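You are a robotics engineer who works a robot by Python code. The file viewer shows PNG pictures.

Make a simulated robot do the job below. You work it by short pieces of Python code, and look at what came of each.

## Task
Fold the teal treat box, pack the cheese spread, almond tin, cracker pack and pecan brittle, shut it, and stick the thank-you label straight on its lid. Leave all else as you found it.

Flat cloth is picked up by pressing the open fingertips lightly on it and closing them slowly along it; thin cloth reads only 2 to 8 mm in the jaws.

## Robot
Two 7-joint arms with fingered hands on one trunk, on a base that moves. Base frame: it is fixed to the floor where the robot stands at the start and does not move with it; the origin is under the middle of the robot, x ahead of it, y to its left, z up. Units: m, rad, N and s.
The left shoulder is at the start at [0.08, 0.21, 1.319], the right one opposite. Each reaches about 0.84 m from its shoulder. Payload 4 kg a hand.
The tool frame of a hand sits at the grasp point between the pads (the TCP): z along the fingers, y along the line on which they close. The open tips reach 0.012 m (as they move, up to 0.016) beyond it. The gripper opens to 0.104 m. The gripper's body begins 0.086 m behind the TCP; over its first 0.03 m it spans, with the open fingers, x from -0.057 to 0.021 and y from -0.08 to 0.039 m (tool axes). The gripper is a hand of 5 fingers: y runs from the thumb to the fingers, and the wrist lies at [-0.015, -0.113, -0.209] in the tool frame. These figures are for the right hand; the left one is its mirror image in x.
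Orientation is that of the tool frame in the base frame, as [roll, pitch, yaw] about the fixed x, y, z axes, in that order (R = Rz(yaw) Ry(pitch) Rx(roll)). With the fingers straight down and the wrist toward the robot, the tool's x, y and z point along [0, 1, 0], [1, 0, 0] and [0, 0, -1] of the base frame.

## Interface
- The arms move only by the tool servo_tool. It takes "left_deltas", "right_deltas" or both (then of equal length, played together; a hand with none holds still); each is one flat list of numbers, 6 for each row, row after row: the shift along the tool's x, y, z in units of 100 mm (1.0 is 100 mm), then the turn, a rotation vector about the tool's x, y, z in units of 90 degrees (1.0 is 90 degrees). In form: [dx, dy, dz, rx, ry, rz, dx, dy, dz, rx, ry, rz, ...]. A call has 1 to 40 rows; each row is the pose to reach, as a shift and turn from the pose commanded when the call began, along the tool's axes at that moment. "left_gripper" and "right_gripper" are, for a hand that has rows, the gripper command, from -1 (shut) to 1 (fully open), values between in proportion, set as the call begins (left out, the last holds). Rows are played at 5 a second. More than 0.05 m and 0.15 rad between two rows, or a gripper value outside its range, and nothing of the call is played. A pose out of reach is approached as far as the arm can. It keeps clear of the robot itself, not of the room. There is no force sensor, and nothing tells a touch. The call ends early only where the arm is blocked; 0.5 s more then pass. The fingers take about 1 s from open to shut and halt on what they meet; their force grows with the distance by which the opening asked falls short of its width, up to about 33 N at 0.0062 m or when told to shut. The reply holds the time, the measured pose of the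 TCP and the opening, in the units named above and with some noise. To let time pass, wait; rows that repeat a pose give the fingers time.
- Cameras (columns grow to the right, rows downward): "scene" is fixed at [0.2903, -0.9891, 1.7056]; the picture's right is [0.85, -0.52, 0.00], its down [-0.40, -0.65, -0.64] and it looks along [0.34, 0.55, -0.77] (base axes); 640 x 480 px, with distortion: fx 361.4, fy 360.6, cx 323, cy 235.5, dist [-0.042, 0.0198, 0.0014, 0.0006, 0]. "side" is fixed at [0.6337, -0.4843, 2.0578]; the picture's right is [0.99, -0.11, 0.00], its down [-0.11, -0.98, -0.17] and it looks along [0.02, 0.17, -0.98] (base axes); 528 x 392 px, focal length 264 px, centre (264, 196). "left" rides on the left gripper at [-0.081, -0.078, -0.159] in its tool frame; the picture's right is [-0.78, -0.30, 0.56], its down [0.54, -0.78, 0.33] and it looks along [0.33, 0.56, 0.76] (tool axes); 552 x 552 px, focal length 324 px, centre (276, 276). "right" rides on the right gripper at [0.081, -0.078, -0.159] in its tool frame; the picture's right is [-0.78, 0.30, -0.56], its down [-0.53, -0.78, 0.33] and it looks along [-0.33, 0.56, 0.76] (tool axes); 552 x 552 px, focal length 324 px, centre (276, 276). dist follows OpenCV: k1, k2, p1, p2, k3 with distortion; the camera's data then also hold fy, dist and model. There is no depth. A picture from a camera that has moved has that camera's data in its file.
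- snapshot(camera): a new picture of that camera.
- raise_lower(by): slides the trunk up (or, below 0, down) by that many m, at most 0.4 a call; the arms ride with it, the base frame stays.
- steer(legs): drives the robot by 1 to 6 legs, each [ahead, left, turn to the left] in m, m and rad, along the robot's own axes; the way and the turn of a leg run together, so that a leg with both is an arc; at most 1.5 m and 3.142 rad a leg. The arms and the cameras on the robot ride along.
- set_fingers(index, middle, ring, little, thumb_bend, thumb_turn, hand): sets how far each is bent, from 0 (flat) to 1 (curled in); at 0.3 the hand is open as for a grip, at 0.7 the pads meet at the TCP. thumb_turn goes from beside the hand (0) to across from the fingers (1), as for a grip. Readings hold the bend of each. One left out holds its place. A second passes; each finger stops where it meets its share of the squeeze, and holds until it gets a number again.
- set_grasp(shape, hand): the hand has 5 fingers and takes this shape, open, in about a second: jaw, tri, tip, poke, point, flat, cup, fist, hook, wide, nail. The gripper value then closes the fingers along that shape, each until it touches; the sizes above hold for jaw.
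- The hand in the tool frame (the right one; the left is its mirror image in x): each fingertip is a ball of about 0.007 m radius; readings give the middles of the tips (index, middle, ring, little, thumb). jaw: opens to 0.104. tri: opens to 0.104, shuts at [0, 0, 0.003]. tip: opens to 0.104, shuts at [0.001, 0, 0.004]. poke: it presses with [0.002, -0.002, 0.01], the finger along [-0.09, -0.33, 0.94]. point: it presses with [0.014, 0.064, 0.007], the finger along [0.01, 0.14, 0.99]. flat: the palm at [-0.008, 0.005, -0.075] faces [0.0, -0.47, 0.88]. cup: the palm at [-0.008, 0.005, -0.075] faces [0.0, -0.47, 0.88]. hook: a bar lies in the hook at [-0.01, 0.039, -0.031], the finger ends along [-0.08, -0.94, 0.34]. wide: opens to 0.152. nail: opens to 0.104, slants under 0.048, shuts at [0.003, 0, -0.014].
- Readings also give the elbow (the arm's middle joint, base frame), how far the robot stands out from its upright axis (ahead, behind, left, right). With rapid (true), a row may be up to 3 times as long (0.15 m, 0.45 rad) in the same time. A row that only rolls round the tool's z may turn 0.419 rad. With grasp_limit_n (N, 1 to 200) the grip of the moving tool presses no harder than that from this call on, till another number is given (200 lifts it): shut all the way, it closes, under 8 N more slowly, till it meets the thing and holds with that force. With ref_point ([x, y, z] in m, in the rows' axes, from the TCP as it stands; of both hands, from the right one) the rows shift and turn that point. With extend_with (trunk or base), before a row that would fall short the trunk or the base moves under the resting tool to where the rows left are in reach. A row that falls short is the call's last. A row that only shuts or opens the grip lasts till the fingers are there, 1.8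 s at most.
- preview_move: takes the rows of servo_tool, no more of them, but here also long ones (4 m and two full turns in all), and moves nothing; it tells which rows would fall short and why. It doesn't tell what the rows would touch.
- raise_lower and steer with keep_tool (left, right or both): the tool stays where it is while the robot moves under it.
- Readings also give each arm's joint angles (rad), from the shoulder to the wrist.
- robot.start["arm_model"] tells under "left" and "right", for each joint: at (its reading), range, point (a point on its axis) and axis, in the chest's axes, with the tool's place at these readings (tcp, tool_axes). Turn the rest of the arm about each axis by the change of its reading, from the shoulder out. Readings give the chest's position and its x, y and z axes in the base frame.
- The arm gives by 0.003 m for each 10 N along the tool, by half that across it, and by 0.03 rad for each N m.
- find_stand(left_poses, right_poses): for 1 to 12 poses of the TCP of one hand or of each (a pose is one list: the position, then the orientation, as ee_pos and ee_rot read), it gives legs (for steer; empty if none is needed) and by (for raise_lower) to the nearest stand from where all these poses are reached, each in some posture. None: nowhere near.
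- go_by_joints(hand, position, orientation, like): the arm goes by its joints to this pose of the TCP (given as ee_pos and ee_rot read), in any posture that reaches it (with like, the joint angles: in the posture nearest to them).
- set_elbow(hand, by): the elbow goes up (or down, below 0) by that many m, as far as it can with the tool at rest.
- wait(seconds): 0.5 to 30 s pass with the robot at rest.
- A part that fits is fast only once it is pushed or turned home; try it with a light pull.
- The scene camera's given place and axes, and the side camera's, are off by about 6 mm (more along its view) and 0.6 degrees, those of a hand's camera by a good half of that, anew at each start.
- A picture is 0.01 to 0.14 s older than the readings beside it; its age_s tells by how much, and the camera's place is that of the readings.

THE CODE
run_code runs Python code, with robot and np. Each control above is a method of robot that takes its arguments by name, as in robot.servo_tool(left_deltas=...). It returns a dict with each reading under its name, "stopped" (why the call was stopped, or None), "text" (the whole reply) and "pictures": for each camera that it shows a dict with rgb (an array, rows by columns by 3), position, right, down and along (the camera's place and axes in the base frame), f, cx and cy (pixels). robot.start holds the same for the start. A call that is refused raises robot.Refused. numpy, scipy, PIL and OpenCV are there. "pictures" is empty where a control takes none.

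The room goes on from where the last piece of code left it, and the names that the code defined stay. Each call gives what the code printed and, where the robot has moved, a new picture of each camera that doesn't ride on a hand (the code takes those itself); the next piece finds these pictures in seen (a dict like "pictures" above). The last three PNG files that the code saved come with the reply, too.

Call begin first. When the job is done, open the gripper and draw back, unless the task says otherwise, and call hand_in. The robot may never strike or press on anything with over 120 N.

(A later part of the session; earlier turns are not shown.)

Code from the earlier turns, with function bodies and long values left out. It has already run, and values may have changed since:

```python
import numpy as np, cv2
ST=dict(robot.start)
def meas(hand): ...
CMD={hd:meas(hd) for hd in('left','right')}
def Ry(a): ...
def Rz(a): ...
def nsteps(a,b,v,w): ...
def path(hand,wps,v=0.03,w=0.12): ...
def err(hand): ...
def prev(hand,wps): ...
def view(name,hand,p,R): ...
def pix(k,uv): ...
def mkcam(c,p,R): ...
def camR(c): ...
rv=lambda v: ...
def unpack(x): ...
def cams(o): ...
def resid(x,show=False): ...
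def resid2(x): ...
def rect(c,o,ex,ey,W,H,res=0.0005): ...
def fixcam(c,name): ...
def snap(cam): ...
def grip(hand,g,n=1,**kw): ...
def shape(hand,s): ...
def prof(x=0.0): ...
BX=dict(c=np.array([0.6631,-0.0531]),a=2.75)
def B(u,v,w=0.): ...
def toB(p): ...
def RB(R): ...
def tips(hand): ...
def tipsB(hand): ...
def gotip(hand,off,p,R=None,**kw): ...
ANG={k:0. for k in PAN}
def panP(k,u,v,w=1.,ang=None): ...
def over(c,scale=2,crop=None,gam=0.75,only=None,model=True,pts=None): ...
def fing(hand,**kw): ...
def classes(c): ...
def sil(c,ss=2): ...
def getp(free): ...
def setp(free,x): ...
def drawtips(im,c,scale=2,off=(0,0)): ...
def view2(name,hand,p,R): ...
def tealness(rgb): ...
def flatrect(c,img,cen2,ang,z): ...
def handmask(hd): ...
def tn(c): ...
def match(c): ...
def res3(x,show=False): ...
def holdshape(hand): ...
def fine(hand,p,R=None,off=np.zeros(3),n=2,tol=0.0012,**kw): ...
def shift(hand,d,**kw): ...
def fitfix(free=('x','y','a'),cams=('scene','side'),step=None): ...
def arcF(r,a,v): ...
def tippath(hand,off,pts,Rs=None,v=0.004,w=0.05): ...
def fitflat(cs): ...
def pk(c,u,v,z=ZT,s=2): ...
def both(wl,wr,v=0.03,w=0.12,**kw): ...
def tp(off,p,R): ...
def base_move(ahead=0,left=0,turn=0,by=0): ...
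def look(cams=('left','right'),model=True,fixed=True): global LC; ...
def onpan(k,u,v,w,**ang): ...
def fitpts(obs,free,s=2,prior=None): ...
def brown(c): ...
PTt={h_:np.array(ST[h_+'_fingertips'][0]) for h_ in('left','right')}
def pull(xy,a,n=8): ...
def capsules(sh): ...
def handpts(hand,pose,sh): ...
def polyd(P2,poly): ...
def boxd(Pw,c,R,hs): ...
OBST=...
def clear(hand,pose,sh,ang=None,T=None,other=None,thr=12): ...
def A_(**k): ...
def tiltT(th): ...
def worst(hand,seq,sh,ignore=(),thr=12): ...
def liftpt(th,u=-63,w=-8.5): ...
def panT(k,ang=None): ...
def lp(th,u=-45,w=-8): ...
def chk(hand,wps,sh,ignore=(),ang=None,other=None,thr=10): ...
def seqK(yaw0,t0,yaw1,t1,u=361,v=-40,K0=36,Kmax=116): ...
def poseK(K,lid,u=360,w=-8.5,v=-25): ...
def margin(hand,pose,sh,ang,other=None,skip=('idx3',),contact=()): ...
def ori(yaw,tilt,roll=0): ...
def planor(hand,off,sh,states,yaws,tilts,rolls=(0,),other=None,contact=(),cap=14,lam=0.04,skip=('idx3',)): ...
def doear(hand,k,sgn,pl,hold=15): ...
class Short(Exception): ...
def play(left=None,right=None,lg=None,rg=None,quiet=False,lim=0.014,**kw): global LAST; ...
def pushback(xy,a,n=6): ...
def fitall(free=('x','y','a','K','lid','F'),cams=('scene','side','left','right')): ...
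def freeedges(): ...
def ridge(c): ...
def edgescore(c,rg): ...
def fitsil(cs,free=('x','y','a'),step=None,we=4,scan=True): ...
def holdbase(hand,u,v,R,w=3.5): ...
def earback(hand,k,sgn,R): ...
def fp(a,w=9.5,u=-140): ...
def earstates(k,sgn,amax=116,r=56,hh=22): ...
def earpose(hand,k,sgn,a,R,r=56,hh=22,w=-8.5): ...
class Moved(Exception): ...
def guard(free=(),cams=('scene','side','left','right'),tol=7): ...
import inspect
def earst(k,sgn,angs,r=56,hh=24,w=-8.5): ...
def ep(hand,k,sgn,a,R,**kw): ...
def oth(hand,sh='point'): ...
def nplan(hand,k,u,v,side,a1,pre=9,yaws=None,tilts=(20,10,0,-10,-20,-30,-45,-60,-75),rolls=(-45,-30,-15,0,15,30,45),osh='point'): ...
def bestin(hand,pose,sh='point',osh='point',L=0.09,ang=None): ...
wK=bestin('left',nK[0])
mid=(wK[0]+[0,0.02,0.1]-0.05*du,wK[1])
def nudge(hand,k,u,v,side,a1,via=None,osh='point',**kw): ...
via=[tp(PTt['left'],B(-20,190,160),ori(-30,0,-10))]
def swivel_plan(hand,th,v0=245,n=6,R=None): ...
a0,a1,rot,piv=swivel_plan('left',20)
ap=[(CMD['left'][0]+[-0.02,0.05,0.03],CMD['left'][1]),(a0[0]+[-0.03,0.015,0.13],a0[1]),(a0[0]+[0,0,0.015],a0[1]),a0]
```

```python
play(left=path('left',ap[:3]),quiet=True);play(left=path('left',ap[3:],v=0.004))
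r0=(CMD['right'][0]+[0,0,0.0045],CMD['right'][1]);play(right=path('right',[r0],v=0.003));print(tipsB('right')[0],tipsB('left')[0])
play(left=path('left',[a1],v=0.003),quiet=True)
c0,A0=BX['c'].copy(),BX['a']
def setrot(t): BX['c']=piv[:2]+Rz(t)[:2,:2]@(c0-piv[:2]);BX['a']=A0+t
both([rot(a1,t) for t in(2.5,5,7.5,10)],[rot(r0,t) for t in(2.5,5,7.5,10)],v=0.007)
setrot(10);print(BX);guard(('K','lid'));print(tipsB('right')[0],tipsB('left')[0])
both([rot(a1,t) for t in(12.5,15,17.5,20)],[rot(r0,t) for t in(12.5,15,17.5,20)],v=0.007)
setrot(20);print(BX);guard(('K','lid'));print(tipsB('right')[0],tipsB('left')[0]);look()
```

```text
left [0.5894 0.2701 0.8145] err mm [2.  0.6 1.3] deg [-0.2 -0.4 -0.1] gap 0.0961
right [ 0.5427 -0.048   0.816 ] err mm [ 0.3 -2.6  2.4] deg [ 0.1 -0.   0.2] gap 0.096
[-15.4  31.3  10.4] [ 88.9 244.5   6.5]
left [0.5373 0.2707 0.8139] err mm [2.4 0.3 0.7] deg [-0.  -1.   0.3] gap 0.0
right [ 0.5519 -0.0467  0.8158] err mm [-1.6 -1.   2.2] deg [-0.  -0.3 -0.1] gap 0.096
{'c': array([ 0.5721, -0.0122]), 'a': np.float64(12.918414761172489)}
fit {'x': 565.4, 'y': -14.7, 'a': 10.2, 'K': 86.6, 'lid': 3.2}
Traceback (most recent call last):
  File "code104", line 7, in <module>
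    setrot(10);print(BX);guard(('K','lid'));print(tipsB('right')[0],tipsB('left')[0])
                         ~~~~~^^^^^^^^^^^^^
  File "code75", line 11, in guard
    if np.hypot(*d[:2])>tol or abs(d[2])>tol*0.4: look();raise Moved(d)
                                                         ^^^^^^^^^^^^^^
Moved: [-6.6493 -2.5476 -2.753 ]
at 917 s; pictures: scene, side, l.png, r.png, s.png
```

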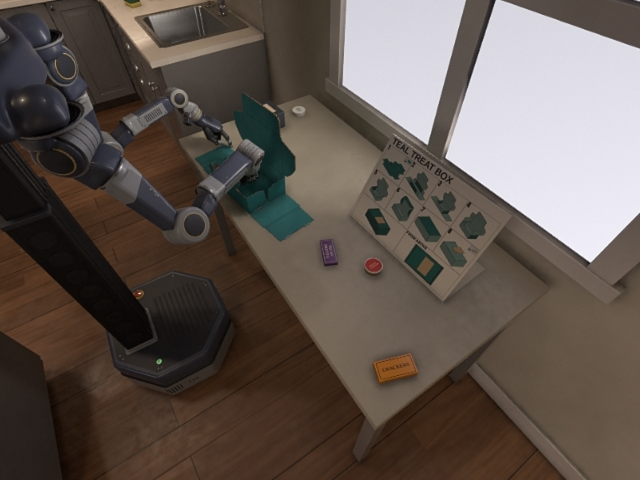

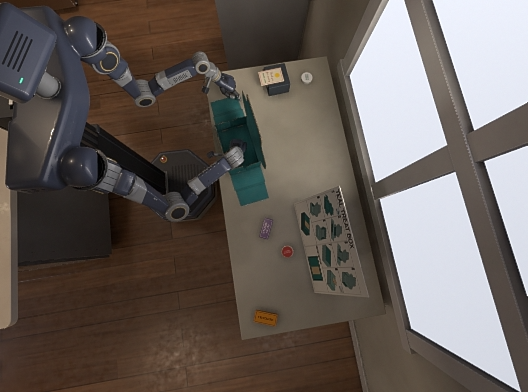

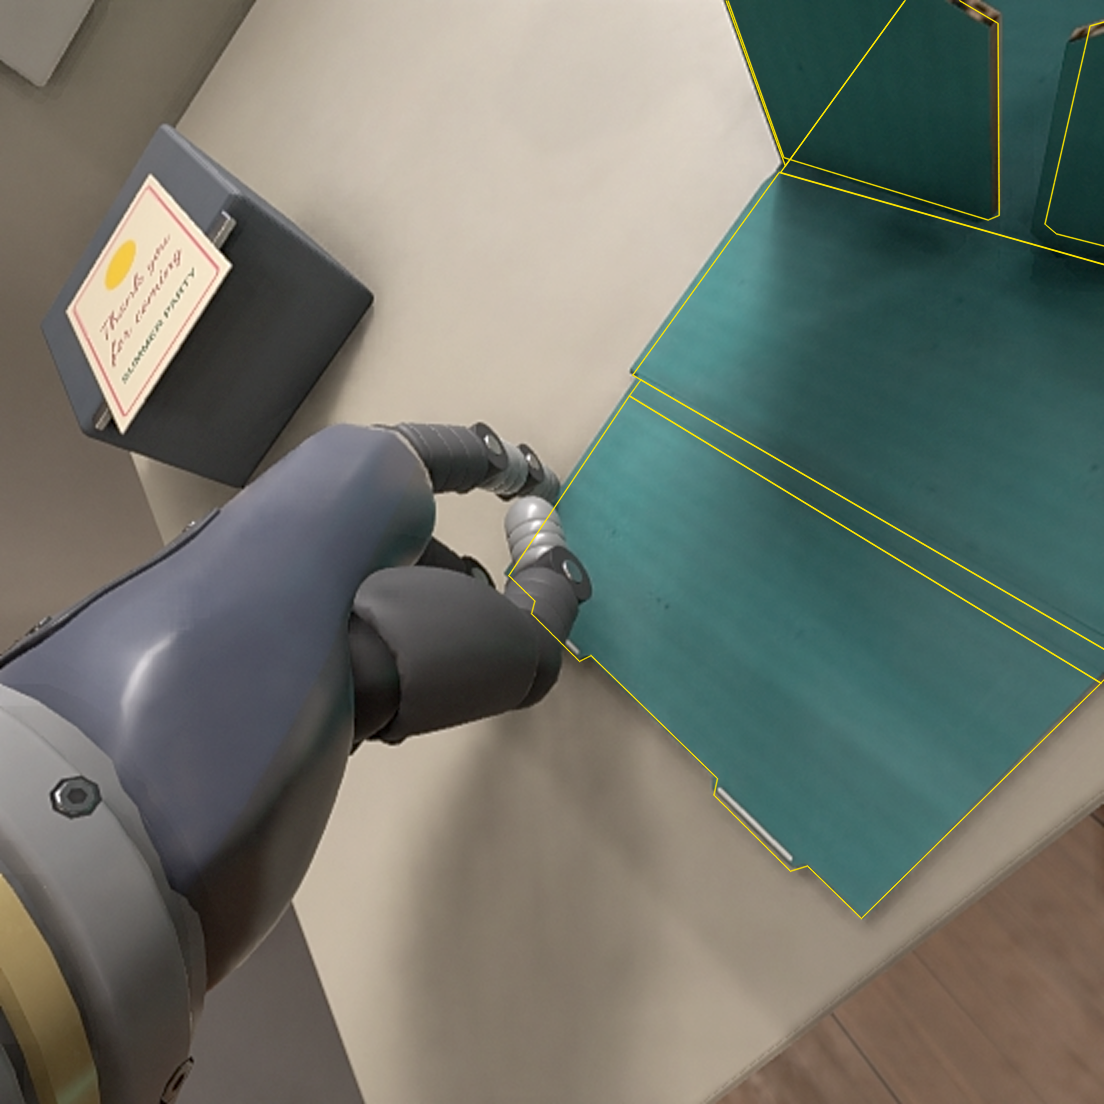

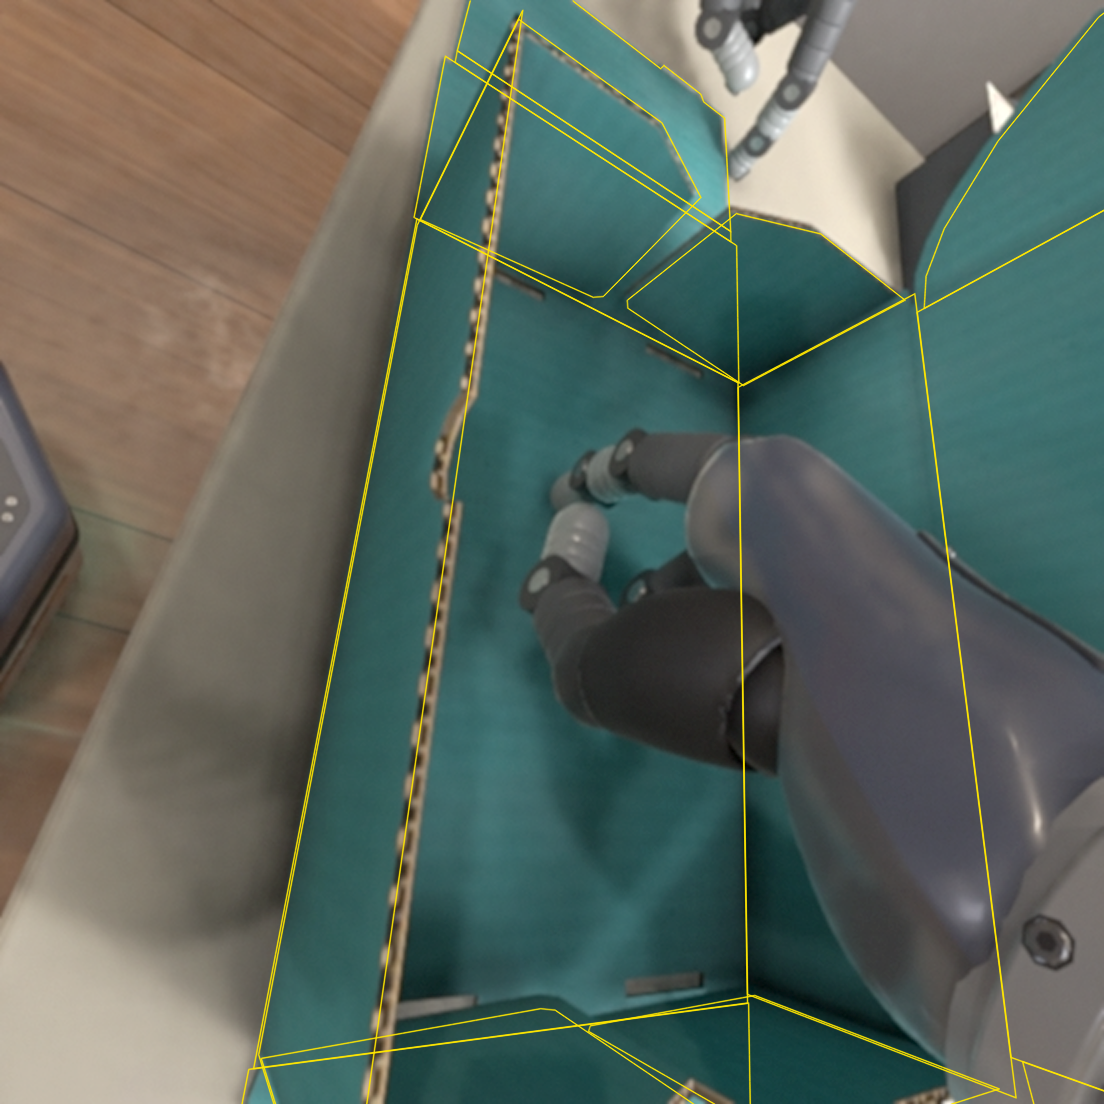

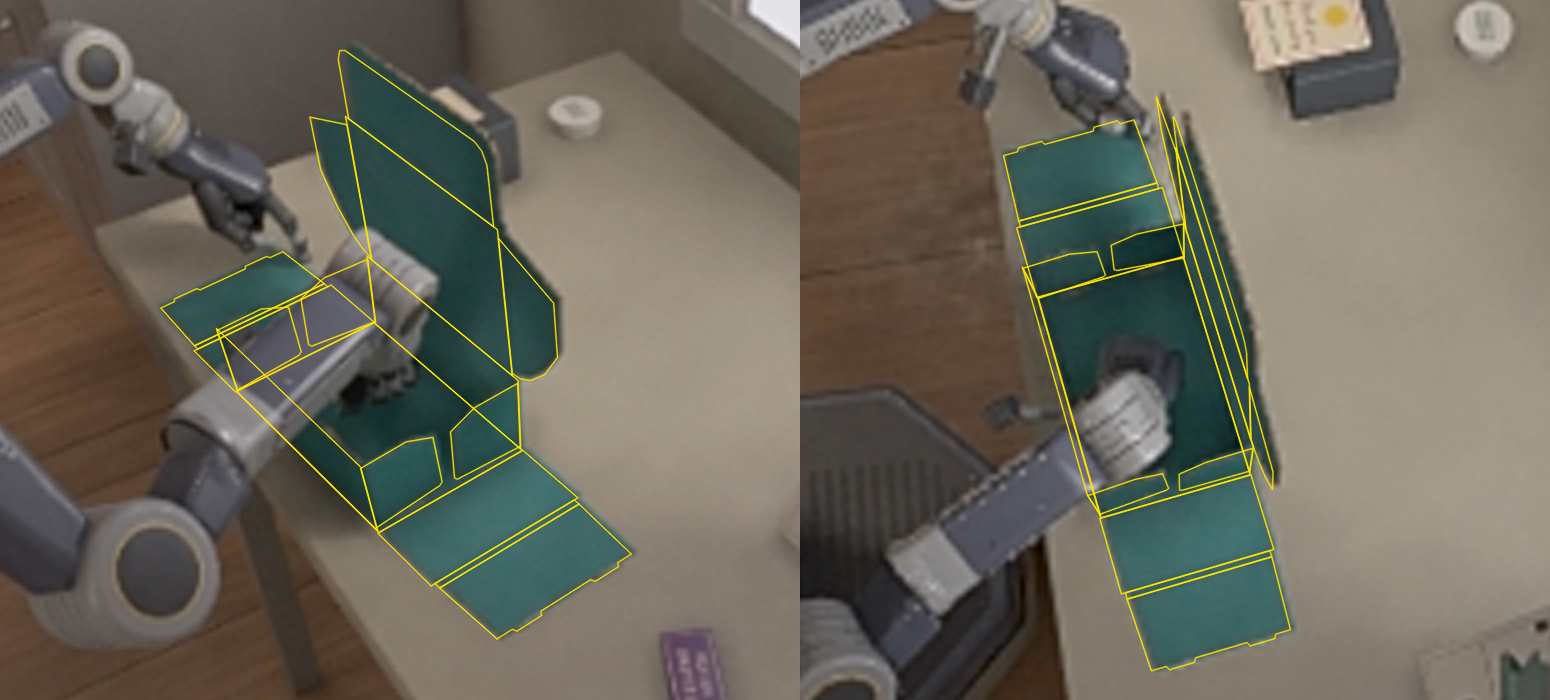

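```python
c1,A1=BX['c'].copy(),BX['a']
ts=(12.5,15,17.5,20,21.5)
both([rot(a1,t) for t in ts],[rot(r0,t-2) for t in ts],v=0.007)
BX['a']=A1+10;fitall(('x','y','a'));fitall(('x','y','a','K','lid','F'));print(tipsB('right')[0],tipsB('left')[0]);look()
```

```text
left [0.4847 0.2634 0.8136] err mm [-0.2  1.   0.4] deg [-0.1 -0.9  0. ] gap 0.0
right [ 0.5629 -0.0441  0.8151] err mm [-1.1  0.1  1.5] deg [ 0.1 -0.1  0.2] gap 0.096
fit {'x': 565.2, 'y': -14.2, 'a': 20.5}
fit {'x': 565.2, 'y': -14.0, 'a': 20.6, 'K': 85.6, 'lid': 1.8, 'F': 88.1}
[-3.5 35.   9.3] [ 75.8 251.8   6.2]
at 919 s; pictures: scene, side, l.png, r.png, s.png
```

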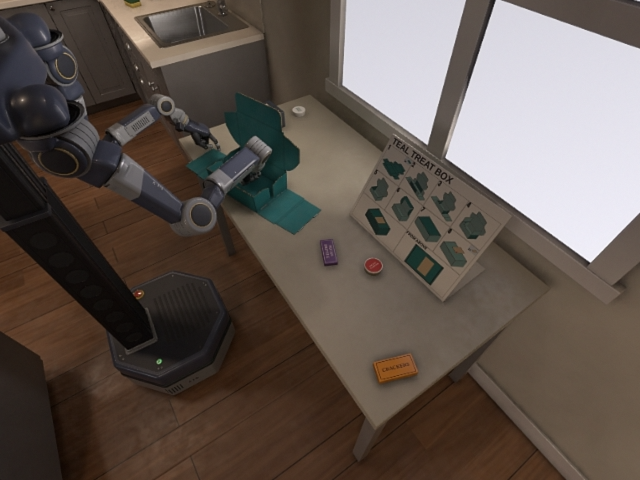

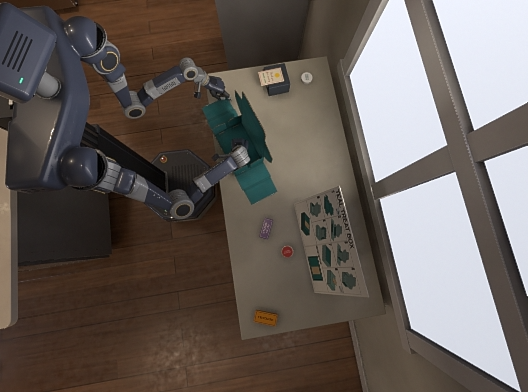

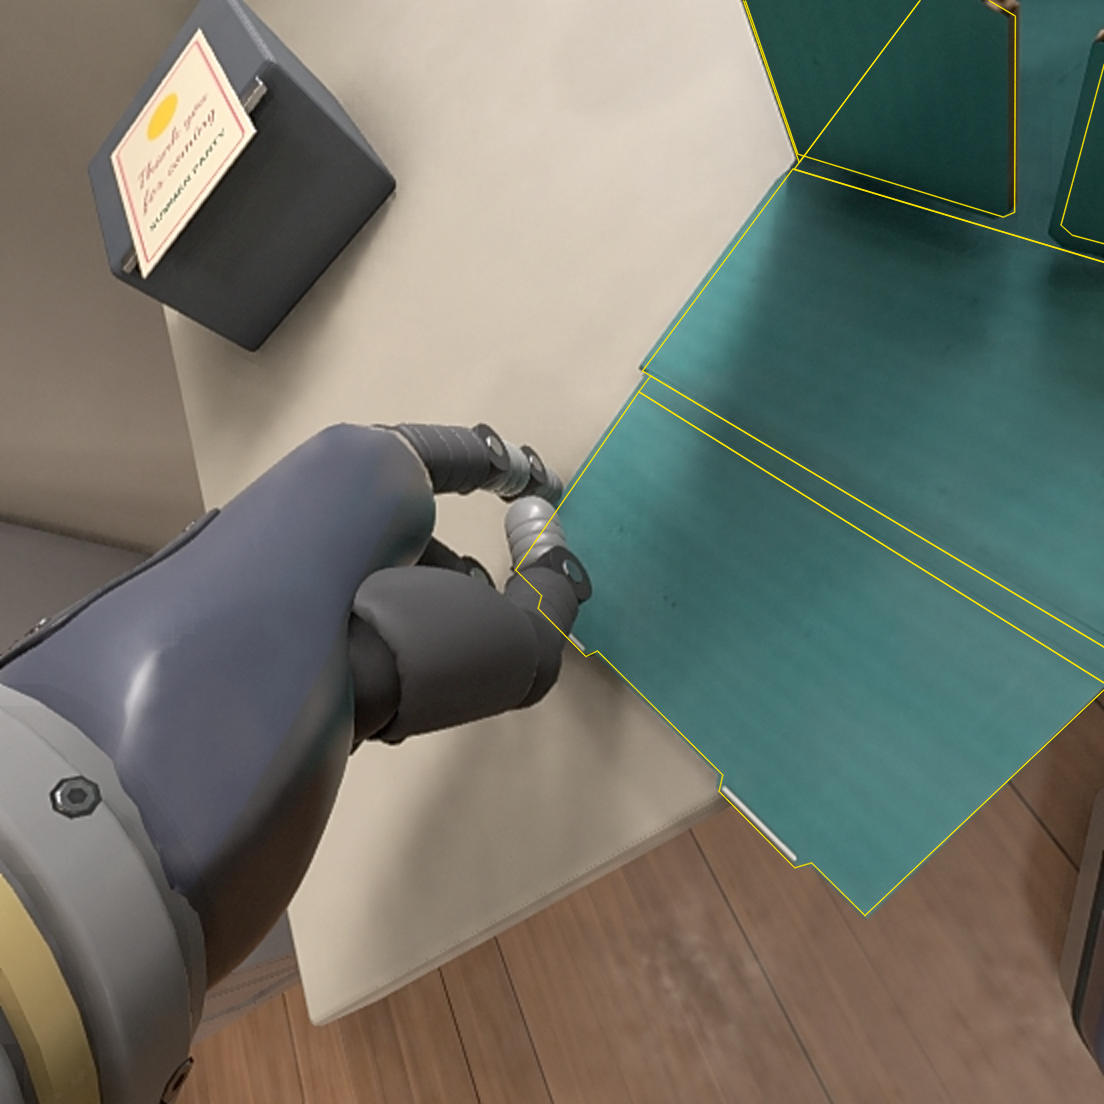

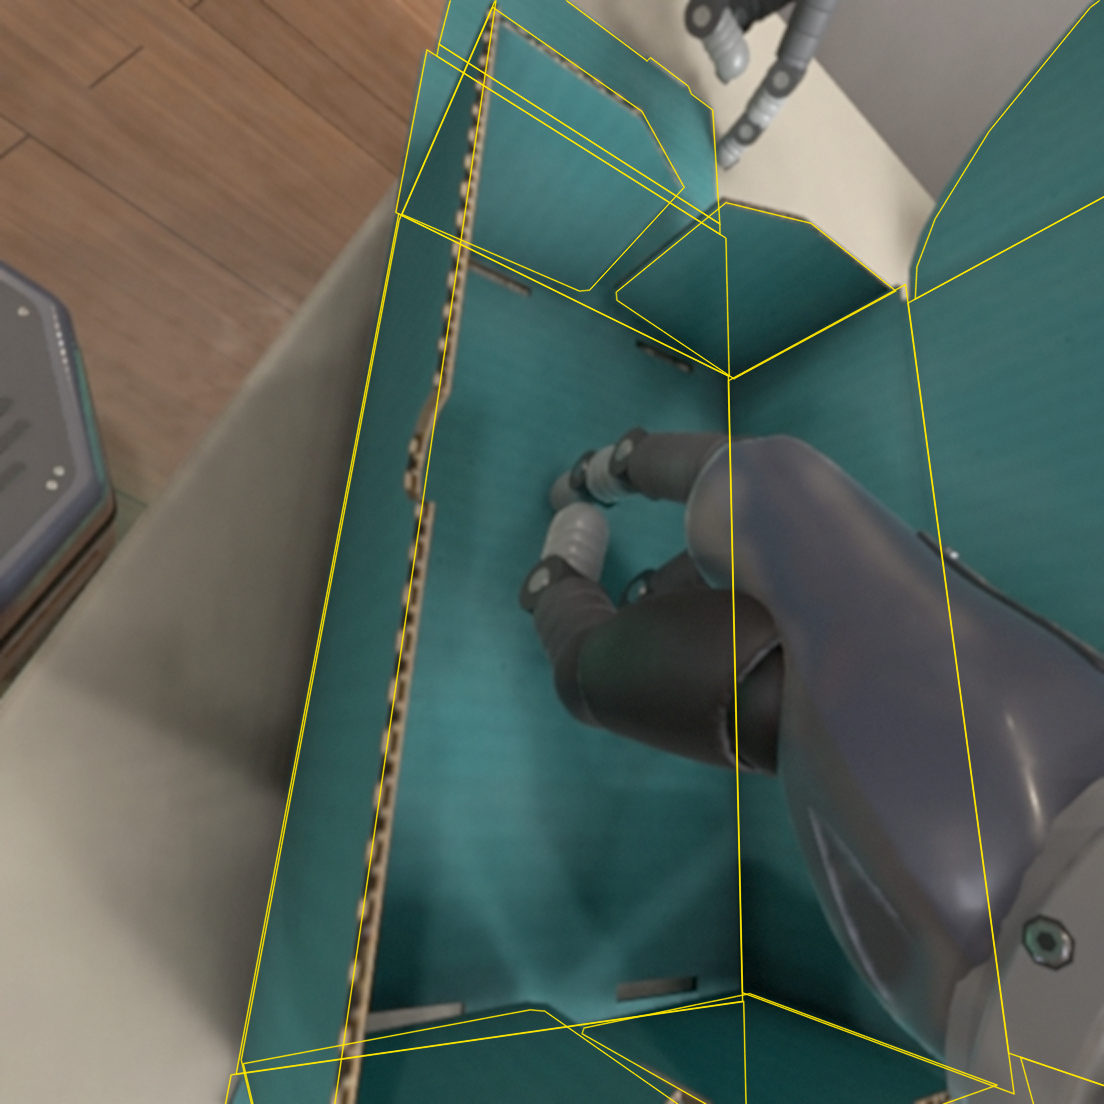

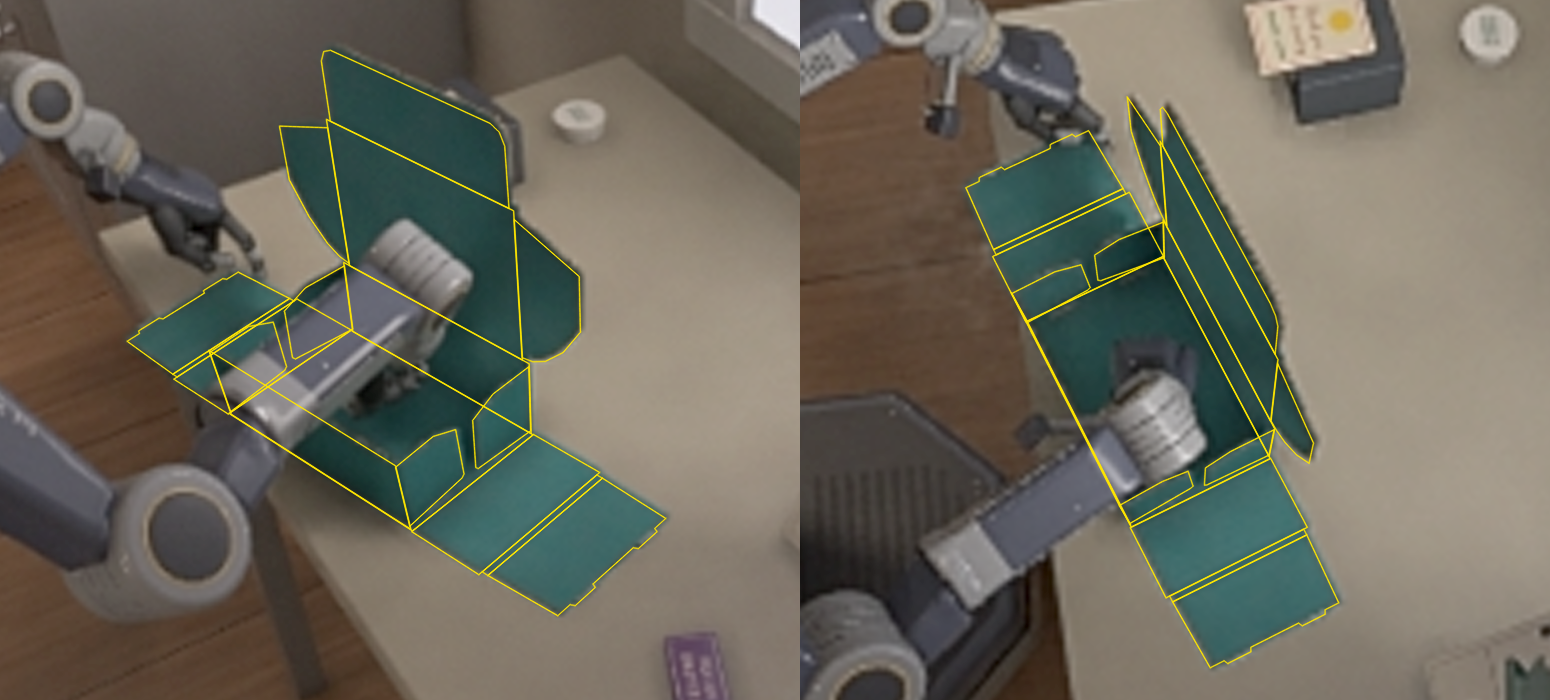

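```python
print(clear('right',meas('right'),'point',thr=25))
dv=Rz(BX['a'])@np.array([0,1.,0]);du=Rz(BX['a'])@np.array([1.,0,0])
play(left=path('left',[(CMD['left'][0]+0.006*du+[0,0,0.008],None),(CMD['left'][0]+0.03*dv+[0,0,0.10],None)],v=0.015),quiet=True)
Rh=ori(62,6)
for u,v in((-15,-5),(-20,-5)): print(clear('right',tp(PTt['right'],B(u,v,3.5),Rh),'point',thr=25))
print(OBST)
```

```text
{'idx3/base': -2, 'idx3/table': 1, 'idx2/base': 12, 'idx2/table': 15}
{'idx3/base': -8, 'idx3/table': -5, 'idx2/base': 6, 'th1/F': 6, 'idx2/table': 9, 'th2/F': 12, 'lit2/FR': 15, 'lit3/FR': 16, 'lit2/KR': 19, 'lit3/KR': 20, 'th2/base': 21, 'th3/base': 22, 'th3/F': 22, 'ring2/FR': 22, 'ring3/FR': 23, 'th2/table': 24}
{'idx3/base': -8, 'idx3/table': -5, 'th1/F': 1, 'idx2/base': 6, 'th2/F': 7, 'idx2/table': 9, 'lit2/FR': 14, 'lit3/FR': 15, 'th3/F': 17, 'th2/base': 21, 'lit2/KR': 21, 'th3/base': 22, 'lit3/KR': 22, 'ring2/FR': 23, 'ring3/FR': 23, 'th2/table': 24}
{'table': ([0.787, -0.226, 0.7695], array([[ 0.9986, -0.0523,  0.    ],
       [ 0.0523,  0.9986,  0.    ],
       [ 0.    ,  0.    ,  1.    ]]), [0.326, 0.657, 0.03]), 'disp': ([0.782, 0.308, 0.837], array([[ 0.9936, -0.1132,  0.    ],
       [ 0.1132,  0.9936,  0.    ],
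       [ 0.    ,  0.    ,  1.    ]]), [0.075, 0.06, 0.038]), 'card': ([0.895, -0.52, 0.935], array([[ 0.5127, -0.0958, -0.8532],
       [ 0.0494,  0.9954, -0.0822],
       [ 0.8572,  0.    ,  0.515 ]]), [0.155, 0.21, 0.004]), 'sill': ([1.25, -0.3, 0.87], array([[ 0.9986, -0.0523,  0.    ],
       [ 0.0523,  0.9986,  0.    ],
       [ 0.    ,  0.    ,  1.    ]]), [0.12, 0.66, 0.02])}
at 921 s; pictures: scene, side
```

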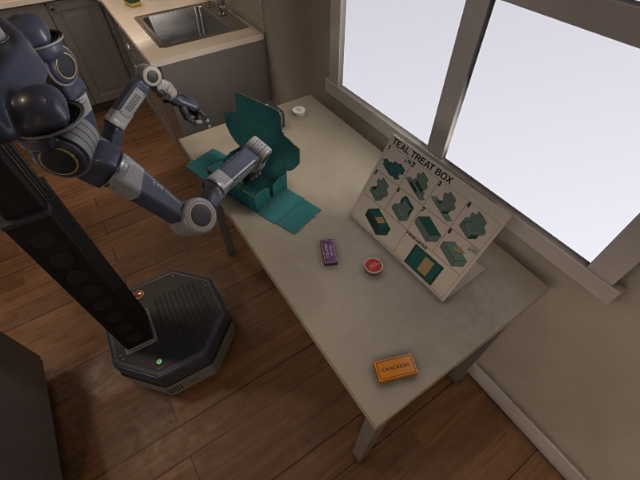

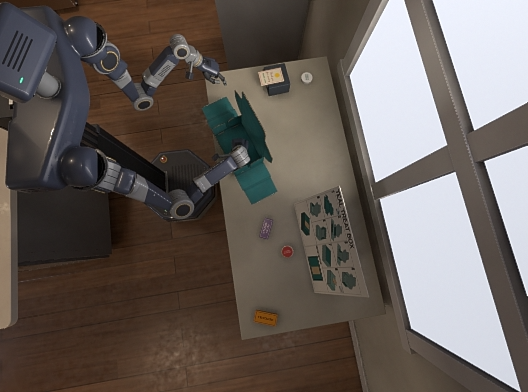

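```python
Rh=ori(66,6);off=PTt['right']
wr=[(CMD['right'][0]+[0,0,0.01],CMD['right'][1]),tp(off,B(-4,5,18),Rh)]
chk('right',wr,'point',('idx3/base','idx3/table'));play(right=path('right',wr,v=0.015),quiet=True)
gotip('right',off,B(-4,5,3.5),v=0.004);guard(('K','lid','F'))
def flapang(S,o,phi): return {'O'+S:o,'S'+S:phi/2,'I'+S:phi/2}
def flapst(S,o,phi,u,r,w=-7):
    a=flapang(S,o,phi);s=1 if S=='L' else -1
    return (onpan('I'+S,u,s*(205.5+r),w,**a),A_(**a))
stA=[flapst('L',0,0,-57,58,-17),flapst('L',0,0,-57,58),flapst('L',6,8,-57,58),flapst('L',14,14,-52,56),flapst('L',28,18,-38,54),flapst('L',45,20,-28,52),flapst('L',62,22,-22,52),flapst('L',78,24,-20,52),flapst('L',90,35,-20,52),flapst('L',90,60,-20,52),flapst('L',90,85,-20,52)]
plA=planor('left',PTt['left'],'point',stA,range(-90,1,15),(-15,-30,-45,-60,-75,-90,-105),(-60,-45,-30,-15,0,15),other=oth('left'))
for p,(q,a) in zip(plA,stA): print(toB(q),clear('left',p,'point',a))
```

```text
chk right {}
right [ 0.5698 -0.0752  0.8138] err mm [-0.3 -1.5  4.7] deg [0.9 0.  0.1] gap 0.0002
fit {'x': 564.3, 'y': -13.5, 'a': 20.9, 'K': 86.3, 'lid': 0.3, 'F': 88.3}
[((-45, -75, -60), 9), ((-45, -75, -60), 0), ((-60, -90, -60), 5), ((-60, -90, -60), 9), ((-60, -90, -45), 12), ((-60, -75, -30), 12), ((-60, -60, -15), 12), ((-60, -45, 0), 12), ((-60, -30, 0), 14), ((-60, -15, 0), 16), ((-60, -15, 0), 12)]
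[-57.  263.5 -17. ] {'idx2/IL': 6, 'idx3/IL': 7}
[-57.  263.5  -7. ] {'idx2/IL': -4, 'idx3/IL': -3, 'idx1/IL': 9}
[-57.     263.181   16.6556] {'idx3/IL': 0, 'idx2/IL': 1}
[-52.     255.9225  41.668 ] {'idx3/IL': 0, 'idx2/IL': 5}
[-38.     238.2103  75.2871] {'idx3/IL': 0, 'idx2/IL': 8}
[-28.     208.8163 105.933 ] {'idx3/IL': 0, 'idx2/IL': 9}
[-22.     172.3803 127.8478] {'idx3/IL': 0, 'idx2/IL': 9}
[-20.     133.4388 137.3006] {'idx3/IL': 0, 'idx2/IL': 9}
[-20.      94.7727 133.3837] {'idx3/IL': 0, 'idx2/IL': 11}
[-20.      75.7167 118.5574] {'idx3/IL': 0}
[-20.      64.5038  97.294 ] {'idx3/IL': 0}
at 923 s; pictures: scene, side
```

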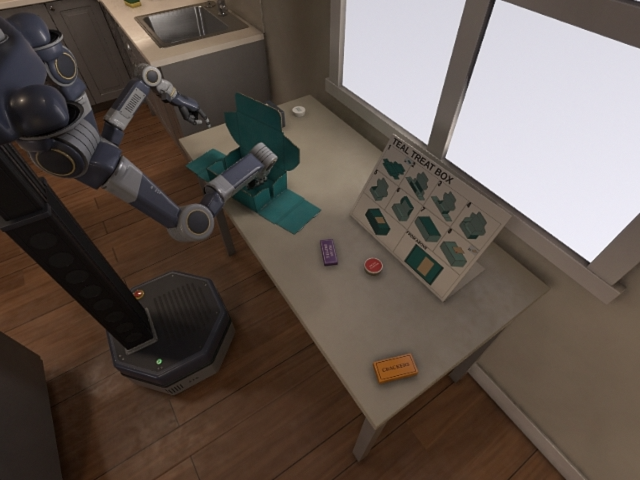

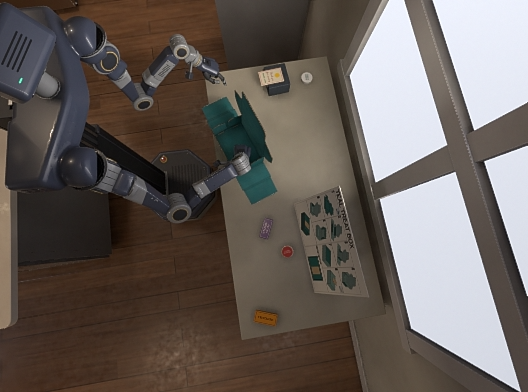

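```python
R0=plA[0][1];z0=R0[:,2];print('finger dir',z0,'y',R0[:,1])
for p in plA: print('wrist',p[0]+p[1]@np.array([0.015,-0.113,-0.209]))
ap=[(plA[0][0]+[-0.03,0.03,0.15],R0),(plA[0][0]+[-0.05,0.02,0.0],R0),plA[0]]
chk('left',ap,'point',other=oth('left'));_=prev('left',ap+plA[1:])
```

```text
finger dir [ 0.7907 -0.5983 -0.1294] y [0.5773 0.6584 0.483 ]
wrist [0.1556 0.2348 0.6998]
wrist [0.1556 0.2348 0.7098]
wrist [0.1675 0.2367 0.7034]
wrist [0.1747 0.2317 0.7284]
wrist [0.2155 0.2465 0.7301]
wrist [0.2503 0.302  0.7909]
wrist [0.2827 0.3213 0.8739]
wrist [0.3044 0.2979 0.9605]
wrist [0.3302 0.2521 1.0263]
wrist [0.3626 0.2136 1.0748]
wrist [0.3666 0.2031 1.0535]
chk left {'idx2/IL': 6, 'idx3/IL': 7}
every row is in reach
left fingertips at the last pose, as now bent (base frame): [[0.523, 0.041, 0.896], [0.474, 0.112, 0.933], [0.48, 0.126, 0.938], [0.487, 0.136, 0.942], [0.492, 0.063, 0.914]]
at 923 s; pictures: scene, side
```

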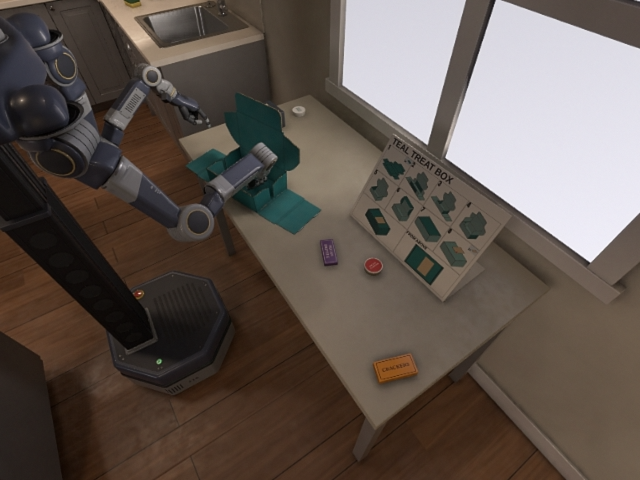

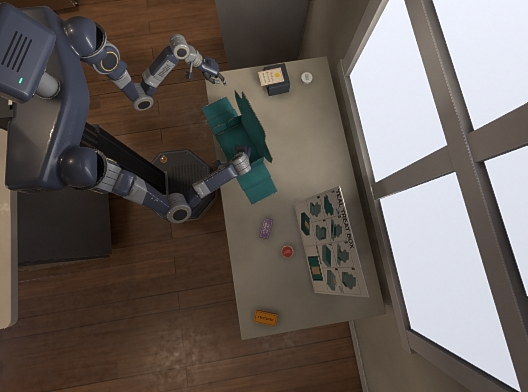

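```python
play(left=path('left',ap[:2]));play(left=path('left',ap[2:],v=0.012));print(tipsB('left')[0],ST['left_joint angles'],ST['chest position'],err('right'));look()
```

```text
left [0.3335 0.1987 0.739 ] err mm [ 0.4  1.4 -1.3] deg [-0.1 -0.1  0.1] gap 0.0
left [0.3862 0.1789 0.7394] err mm [ 3.1  1.6 -0.9] deg [ 0.1  0.1 -0. ] gap 0.0
[-53.4 264.1 -17. ] [1.271, -0.183, 0.049, 0.501, 1.791, -1.705, -1.745] [0.0746, -0.0114, 1.2692] (array([-0.0012, -0.0005,  0.0054]), array([0.9863, 0.0581, 0.2044]))
at 929 s; pictures: scene, side, l.png, r.png, s.png
```

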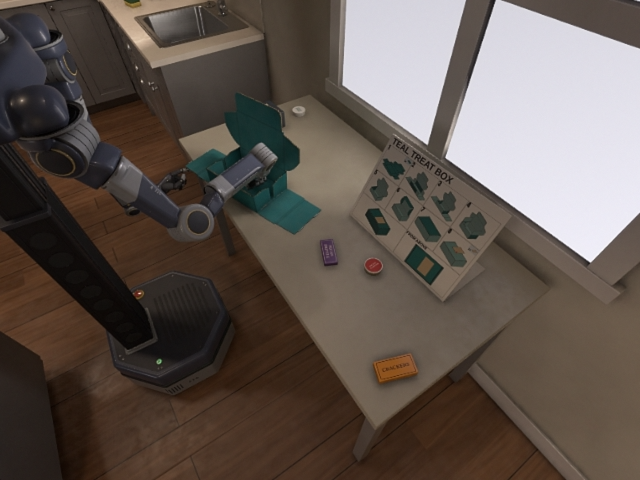

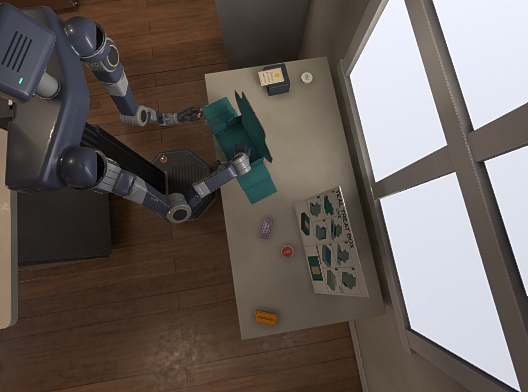

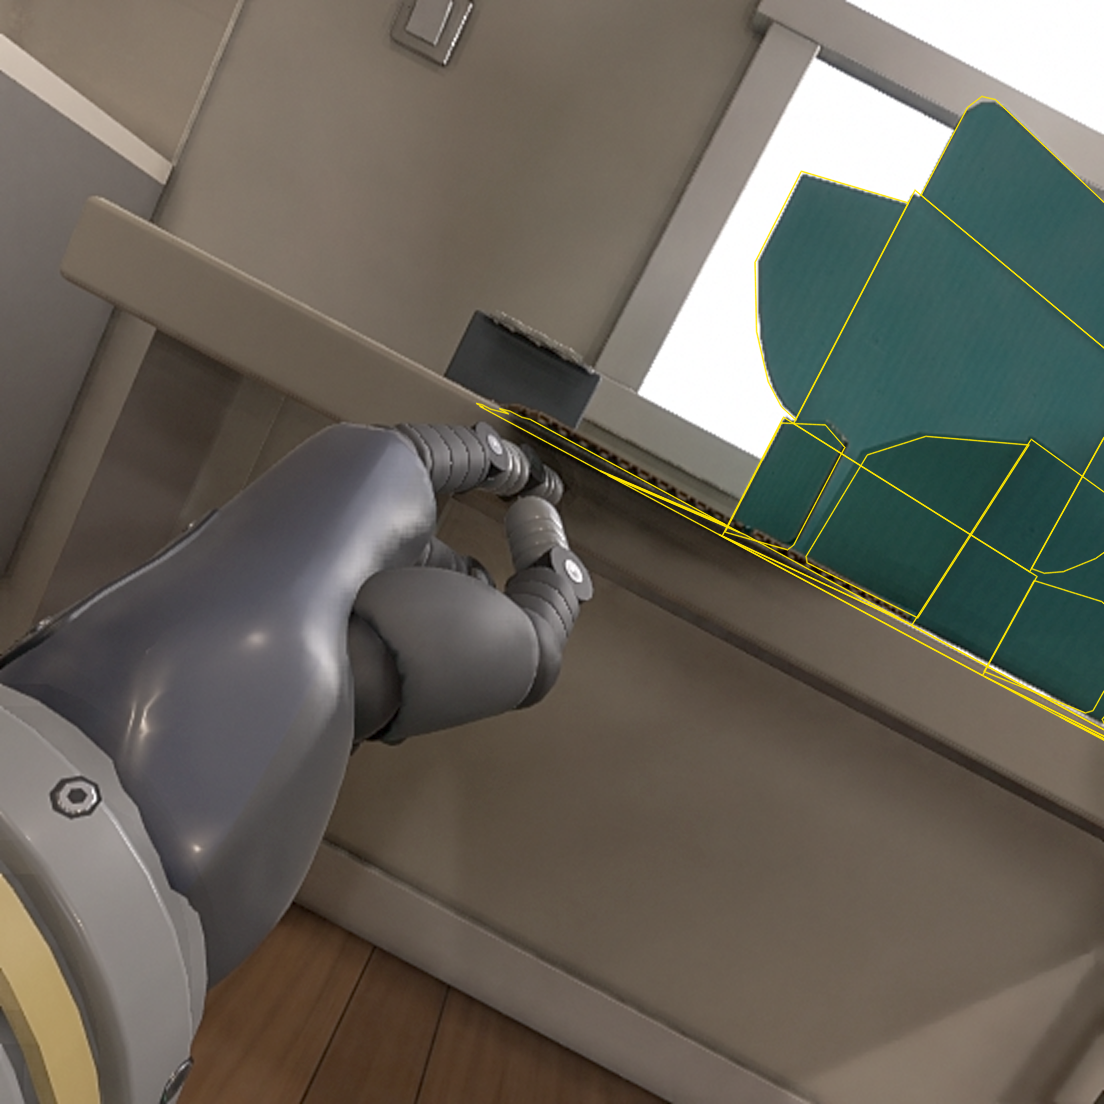

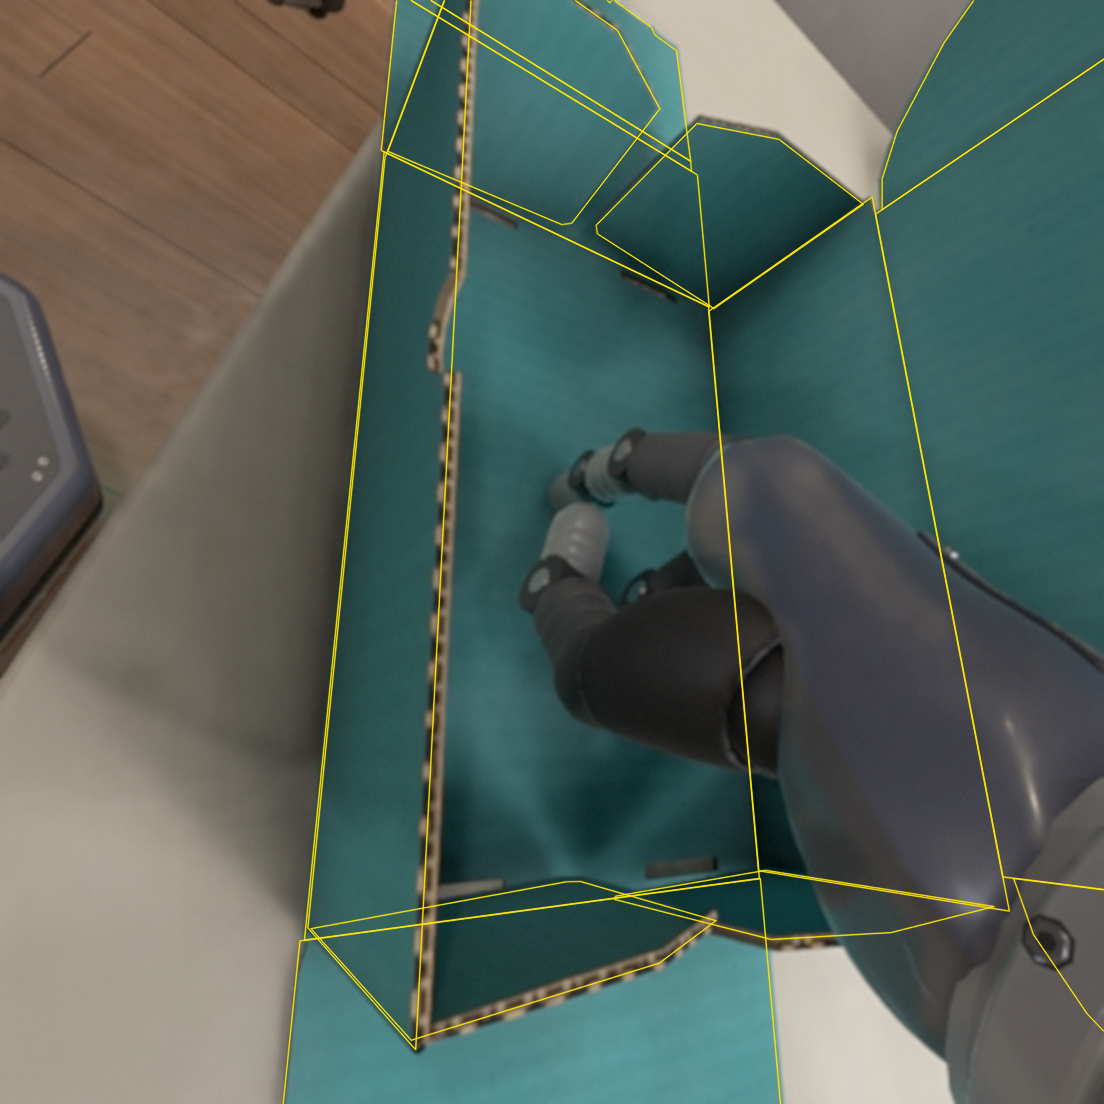

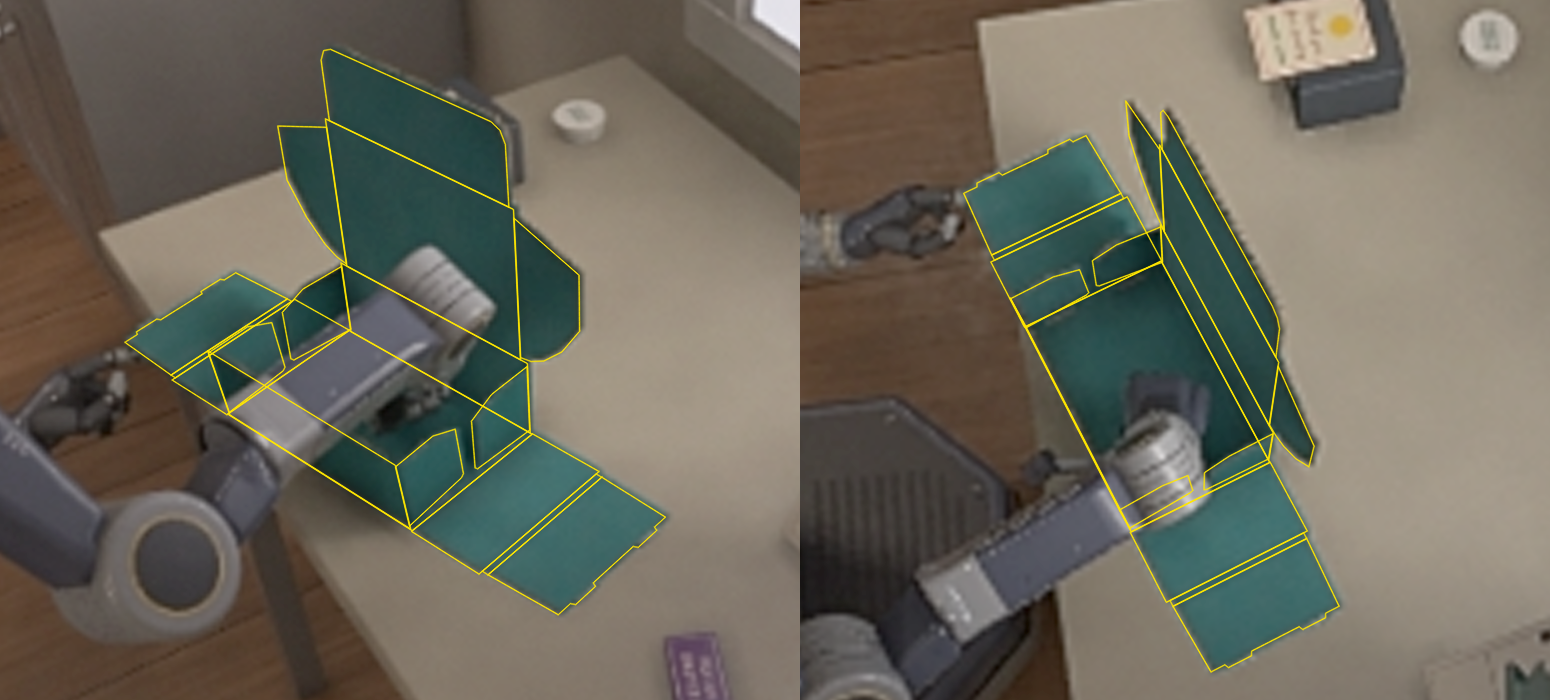

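```python
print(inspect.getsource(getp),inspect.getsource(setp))
_getp,_setp=getp,setp
def getp(free): return np.array([ANG['S'+k[2]]+ANG['I'+k[2]] if k[:2]=='ph' else _getp((k,))[0] for k in free],float)
def setp(free,x):
    for k,v in zip(free,x):
        if k[:2]=='ph': ANG['S'+k[2]]=ANG['I'+k[2]]=v/2
        else: _setp((k,),[v])
play(left=path('left',plA[1:4],v=0.008,w=0.08));ANG.update(flapang('L',14,14));guard(('OL','phL'))
play(left=path('left',plA[4:5],v=0.008,w=0.08));ANG.update(flapang('L',28,18));guard(('OL','phL'));look()
```

```text
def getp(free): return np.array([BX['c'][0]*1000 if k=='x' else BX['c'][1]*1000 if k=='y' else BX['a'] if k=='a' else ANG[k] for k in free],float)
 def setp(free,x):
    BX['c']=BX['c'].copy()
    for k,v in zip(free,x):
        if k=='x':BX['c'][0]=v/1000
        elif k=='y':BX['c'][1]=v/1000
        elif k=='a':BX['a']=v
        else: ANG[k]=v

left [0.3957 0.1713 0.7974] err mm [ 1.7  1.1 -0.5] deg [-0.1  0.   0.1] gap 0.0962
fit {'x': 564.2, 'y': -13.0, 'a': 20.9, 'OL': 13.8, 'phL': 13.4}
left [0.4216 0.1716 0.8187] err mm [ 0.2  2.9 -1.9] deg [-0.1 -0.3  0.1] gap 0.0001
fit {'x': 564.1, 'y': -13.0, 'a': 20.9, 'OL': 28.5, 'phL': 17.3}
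at 933 s; pictures: scene, side, l.png, r.png, s.png
```

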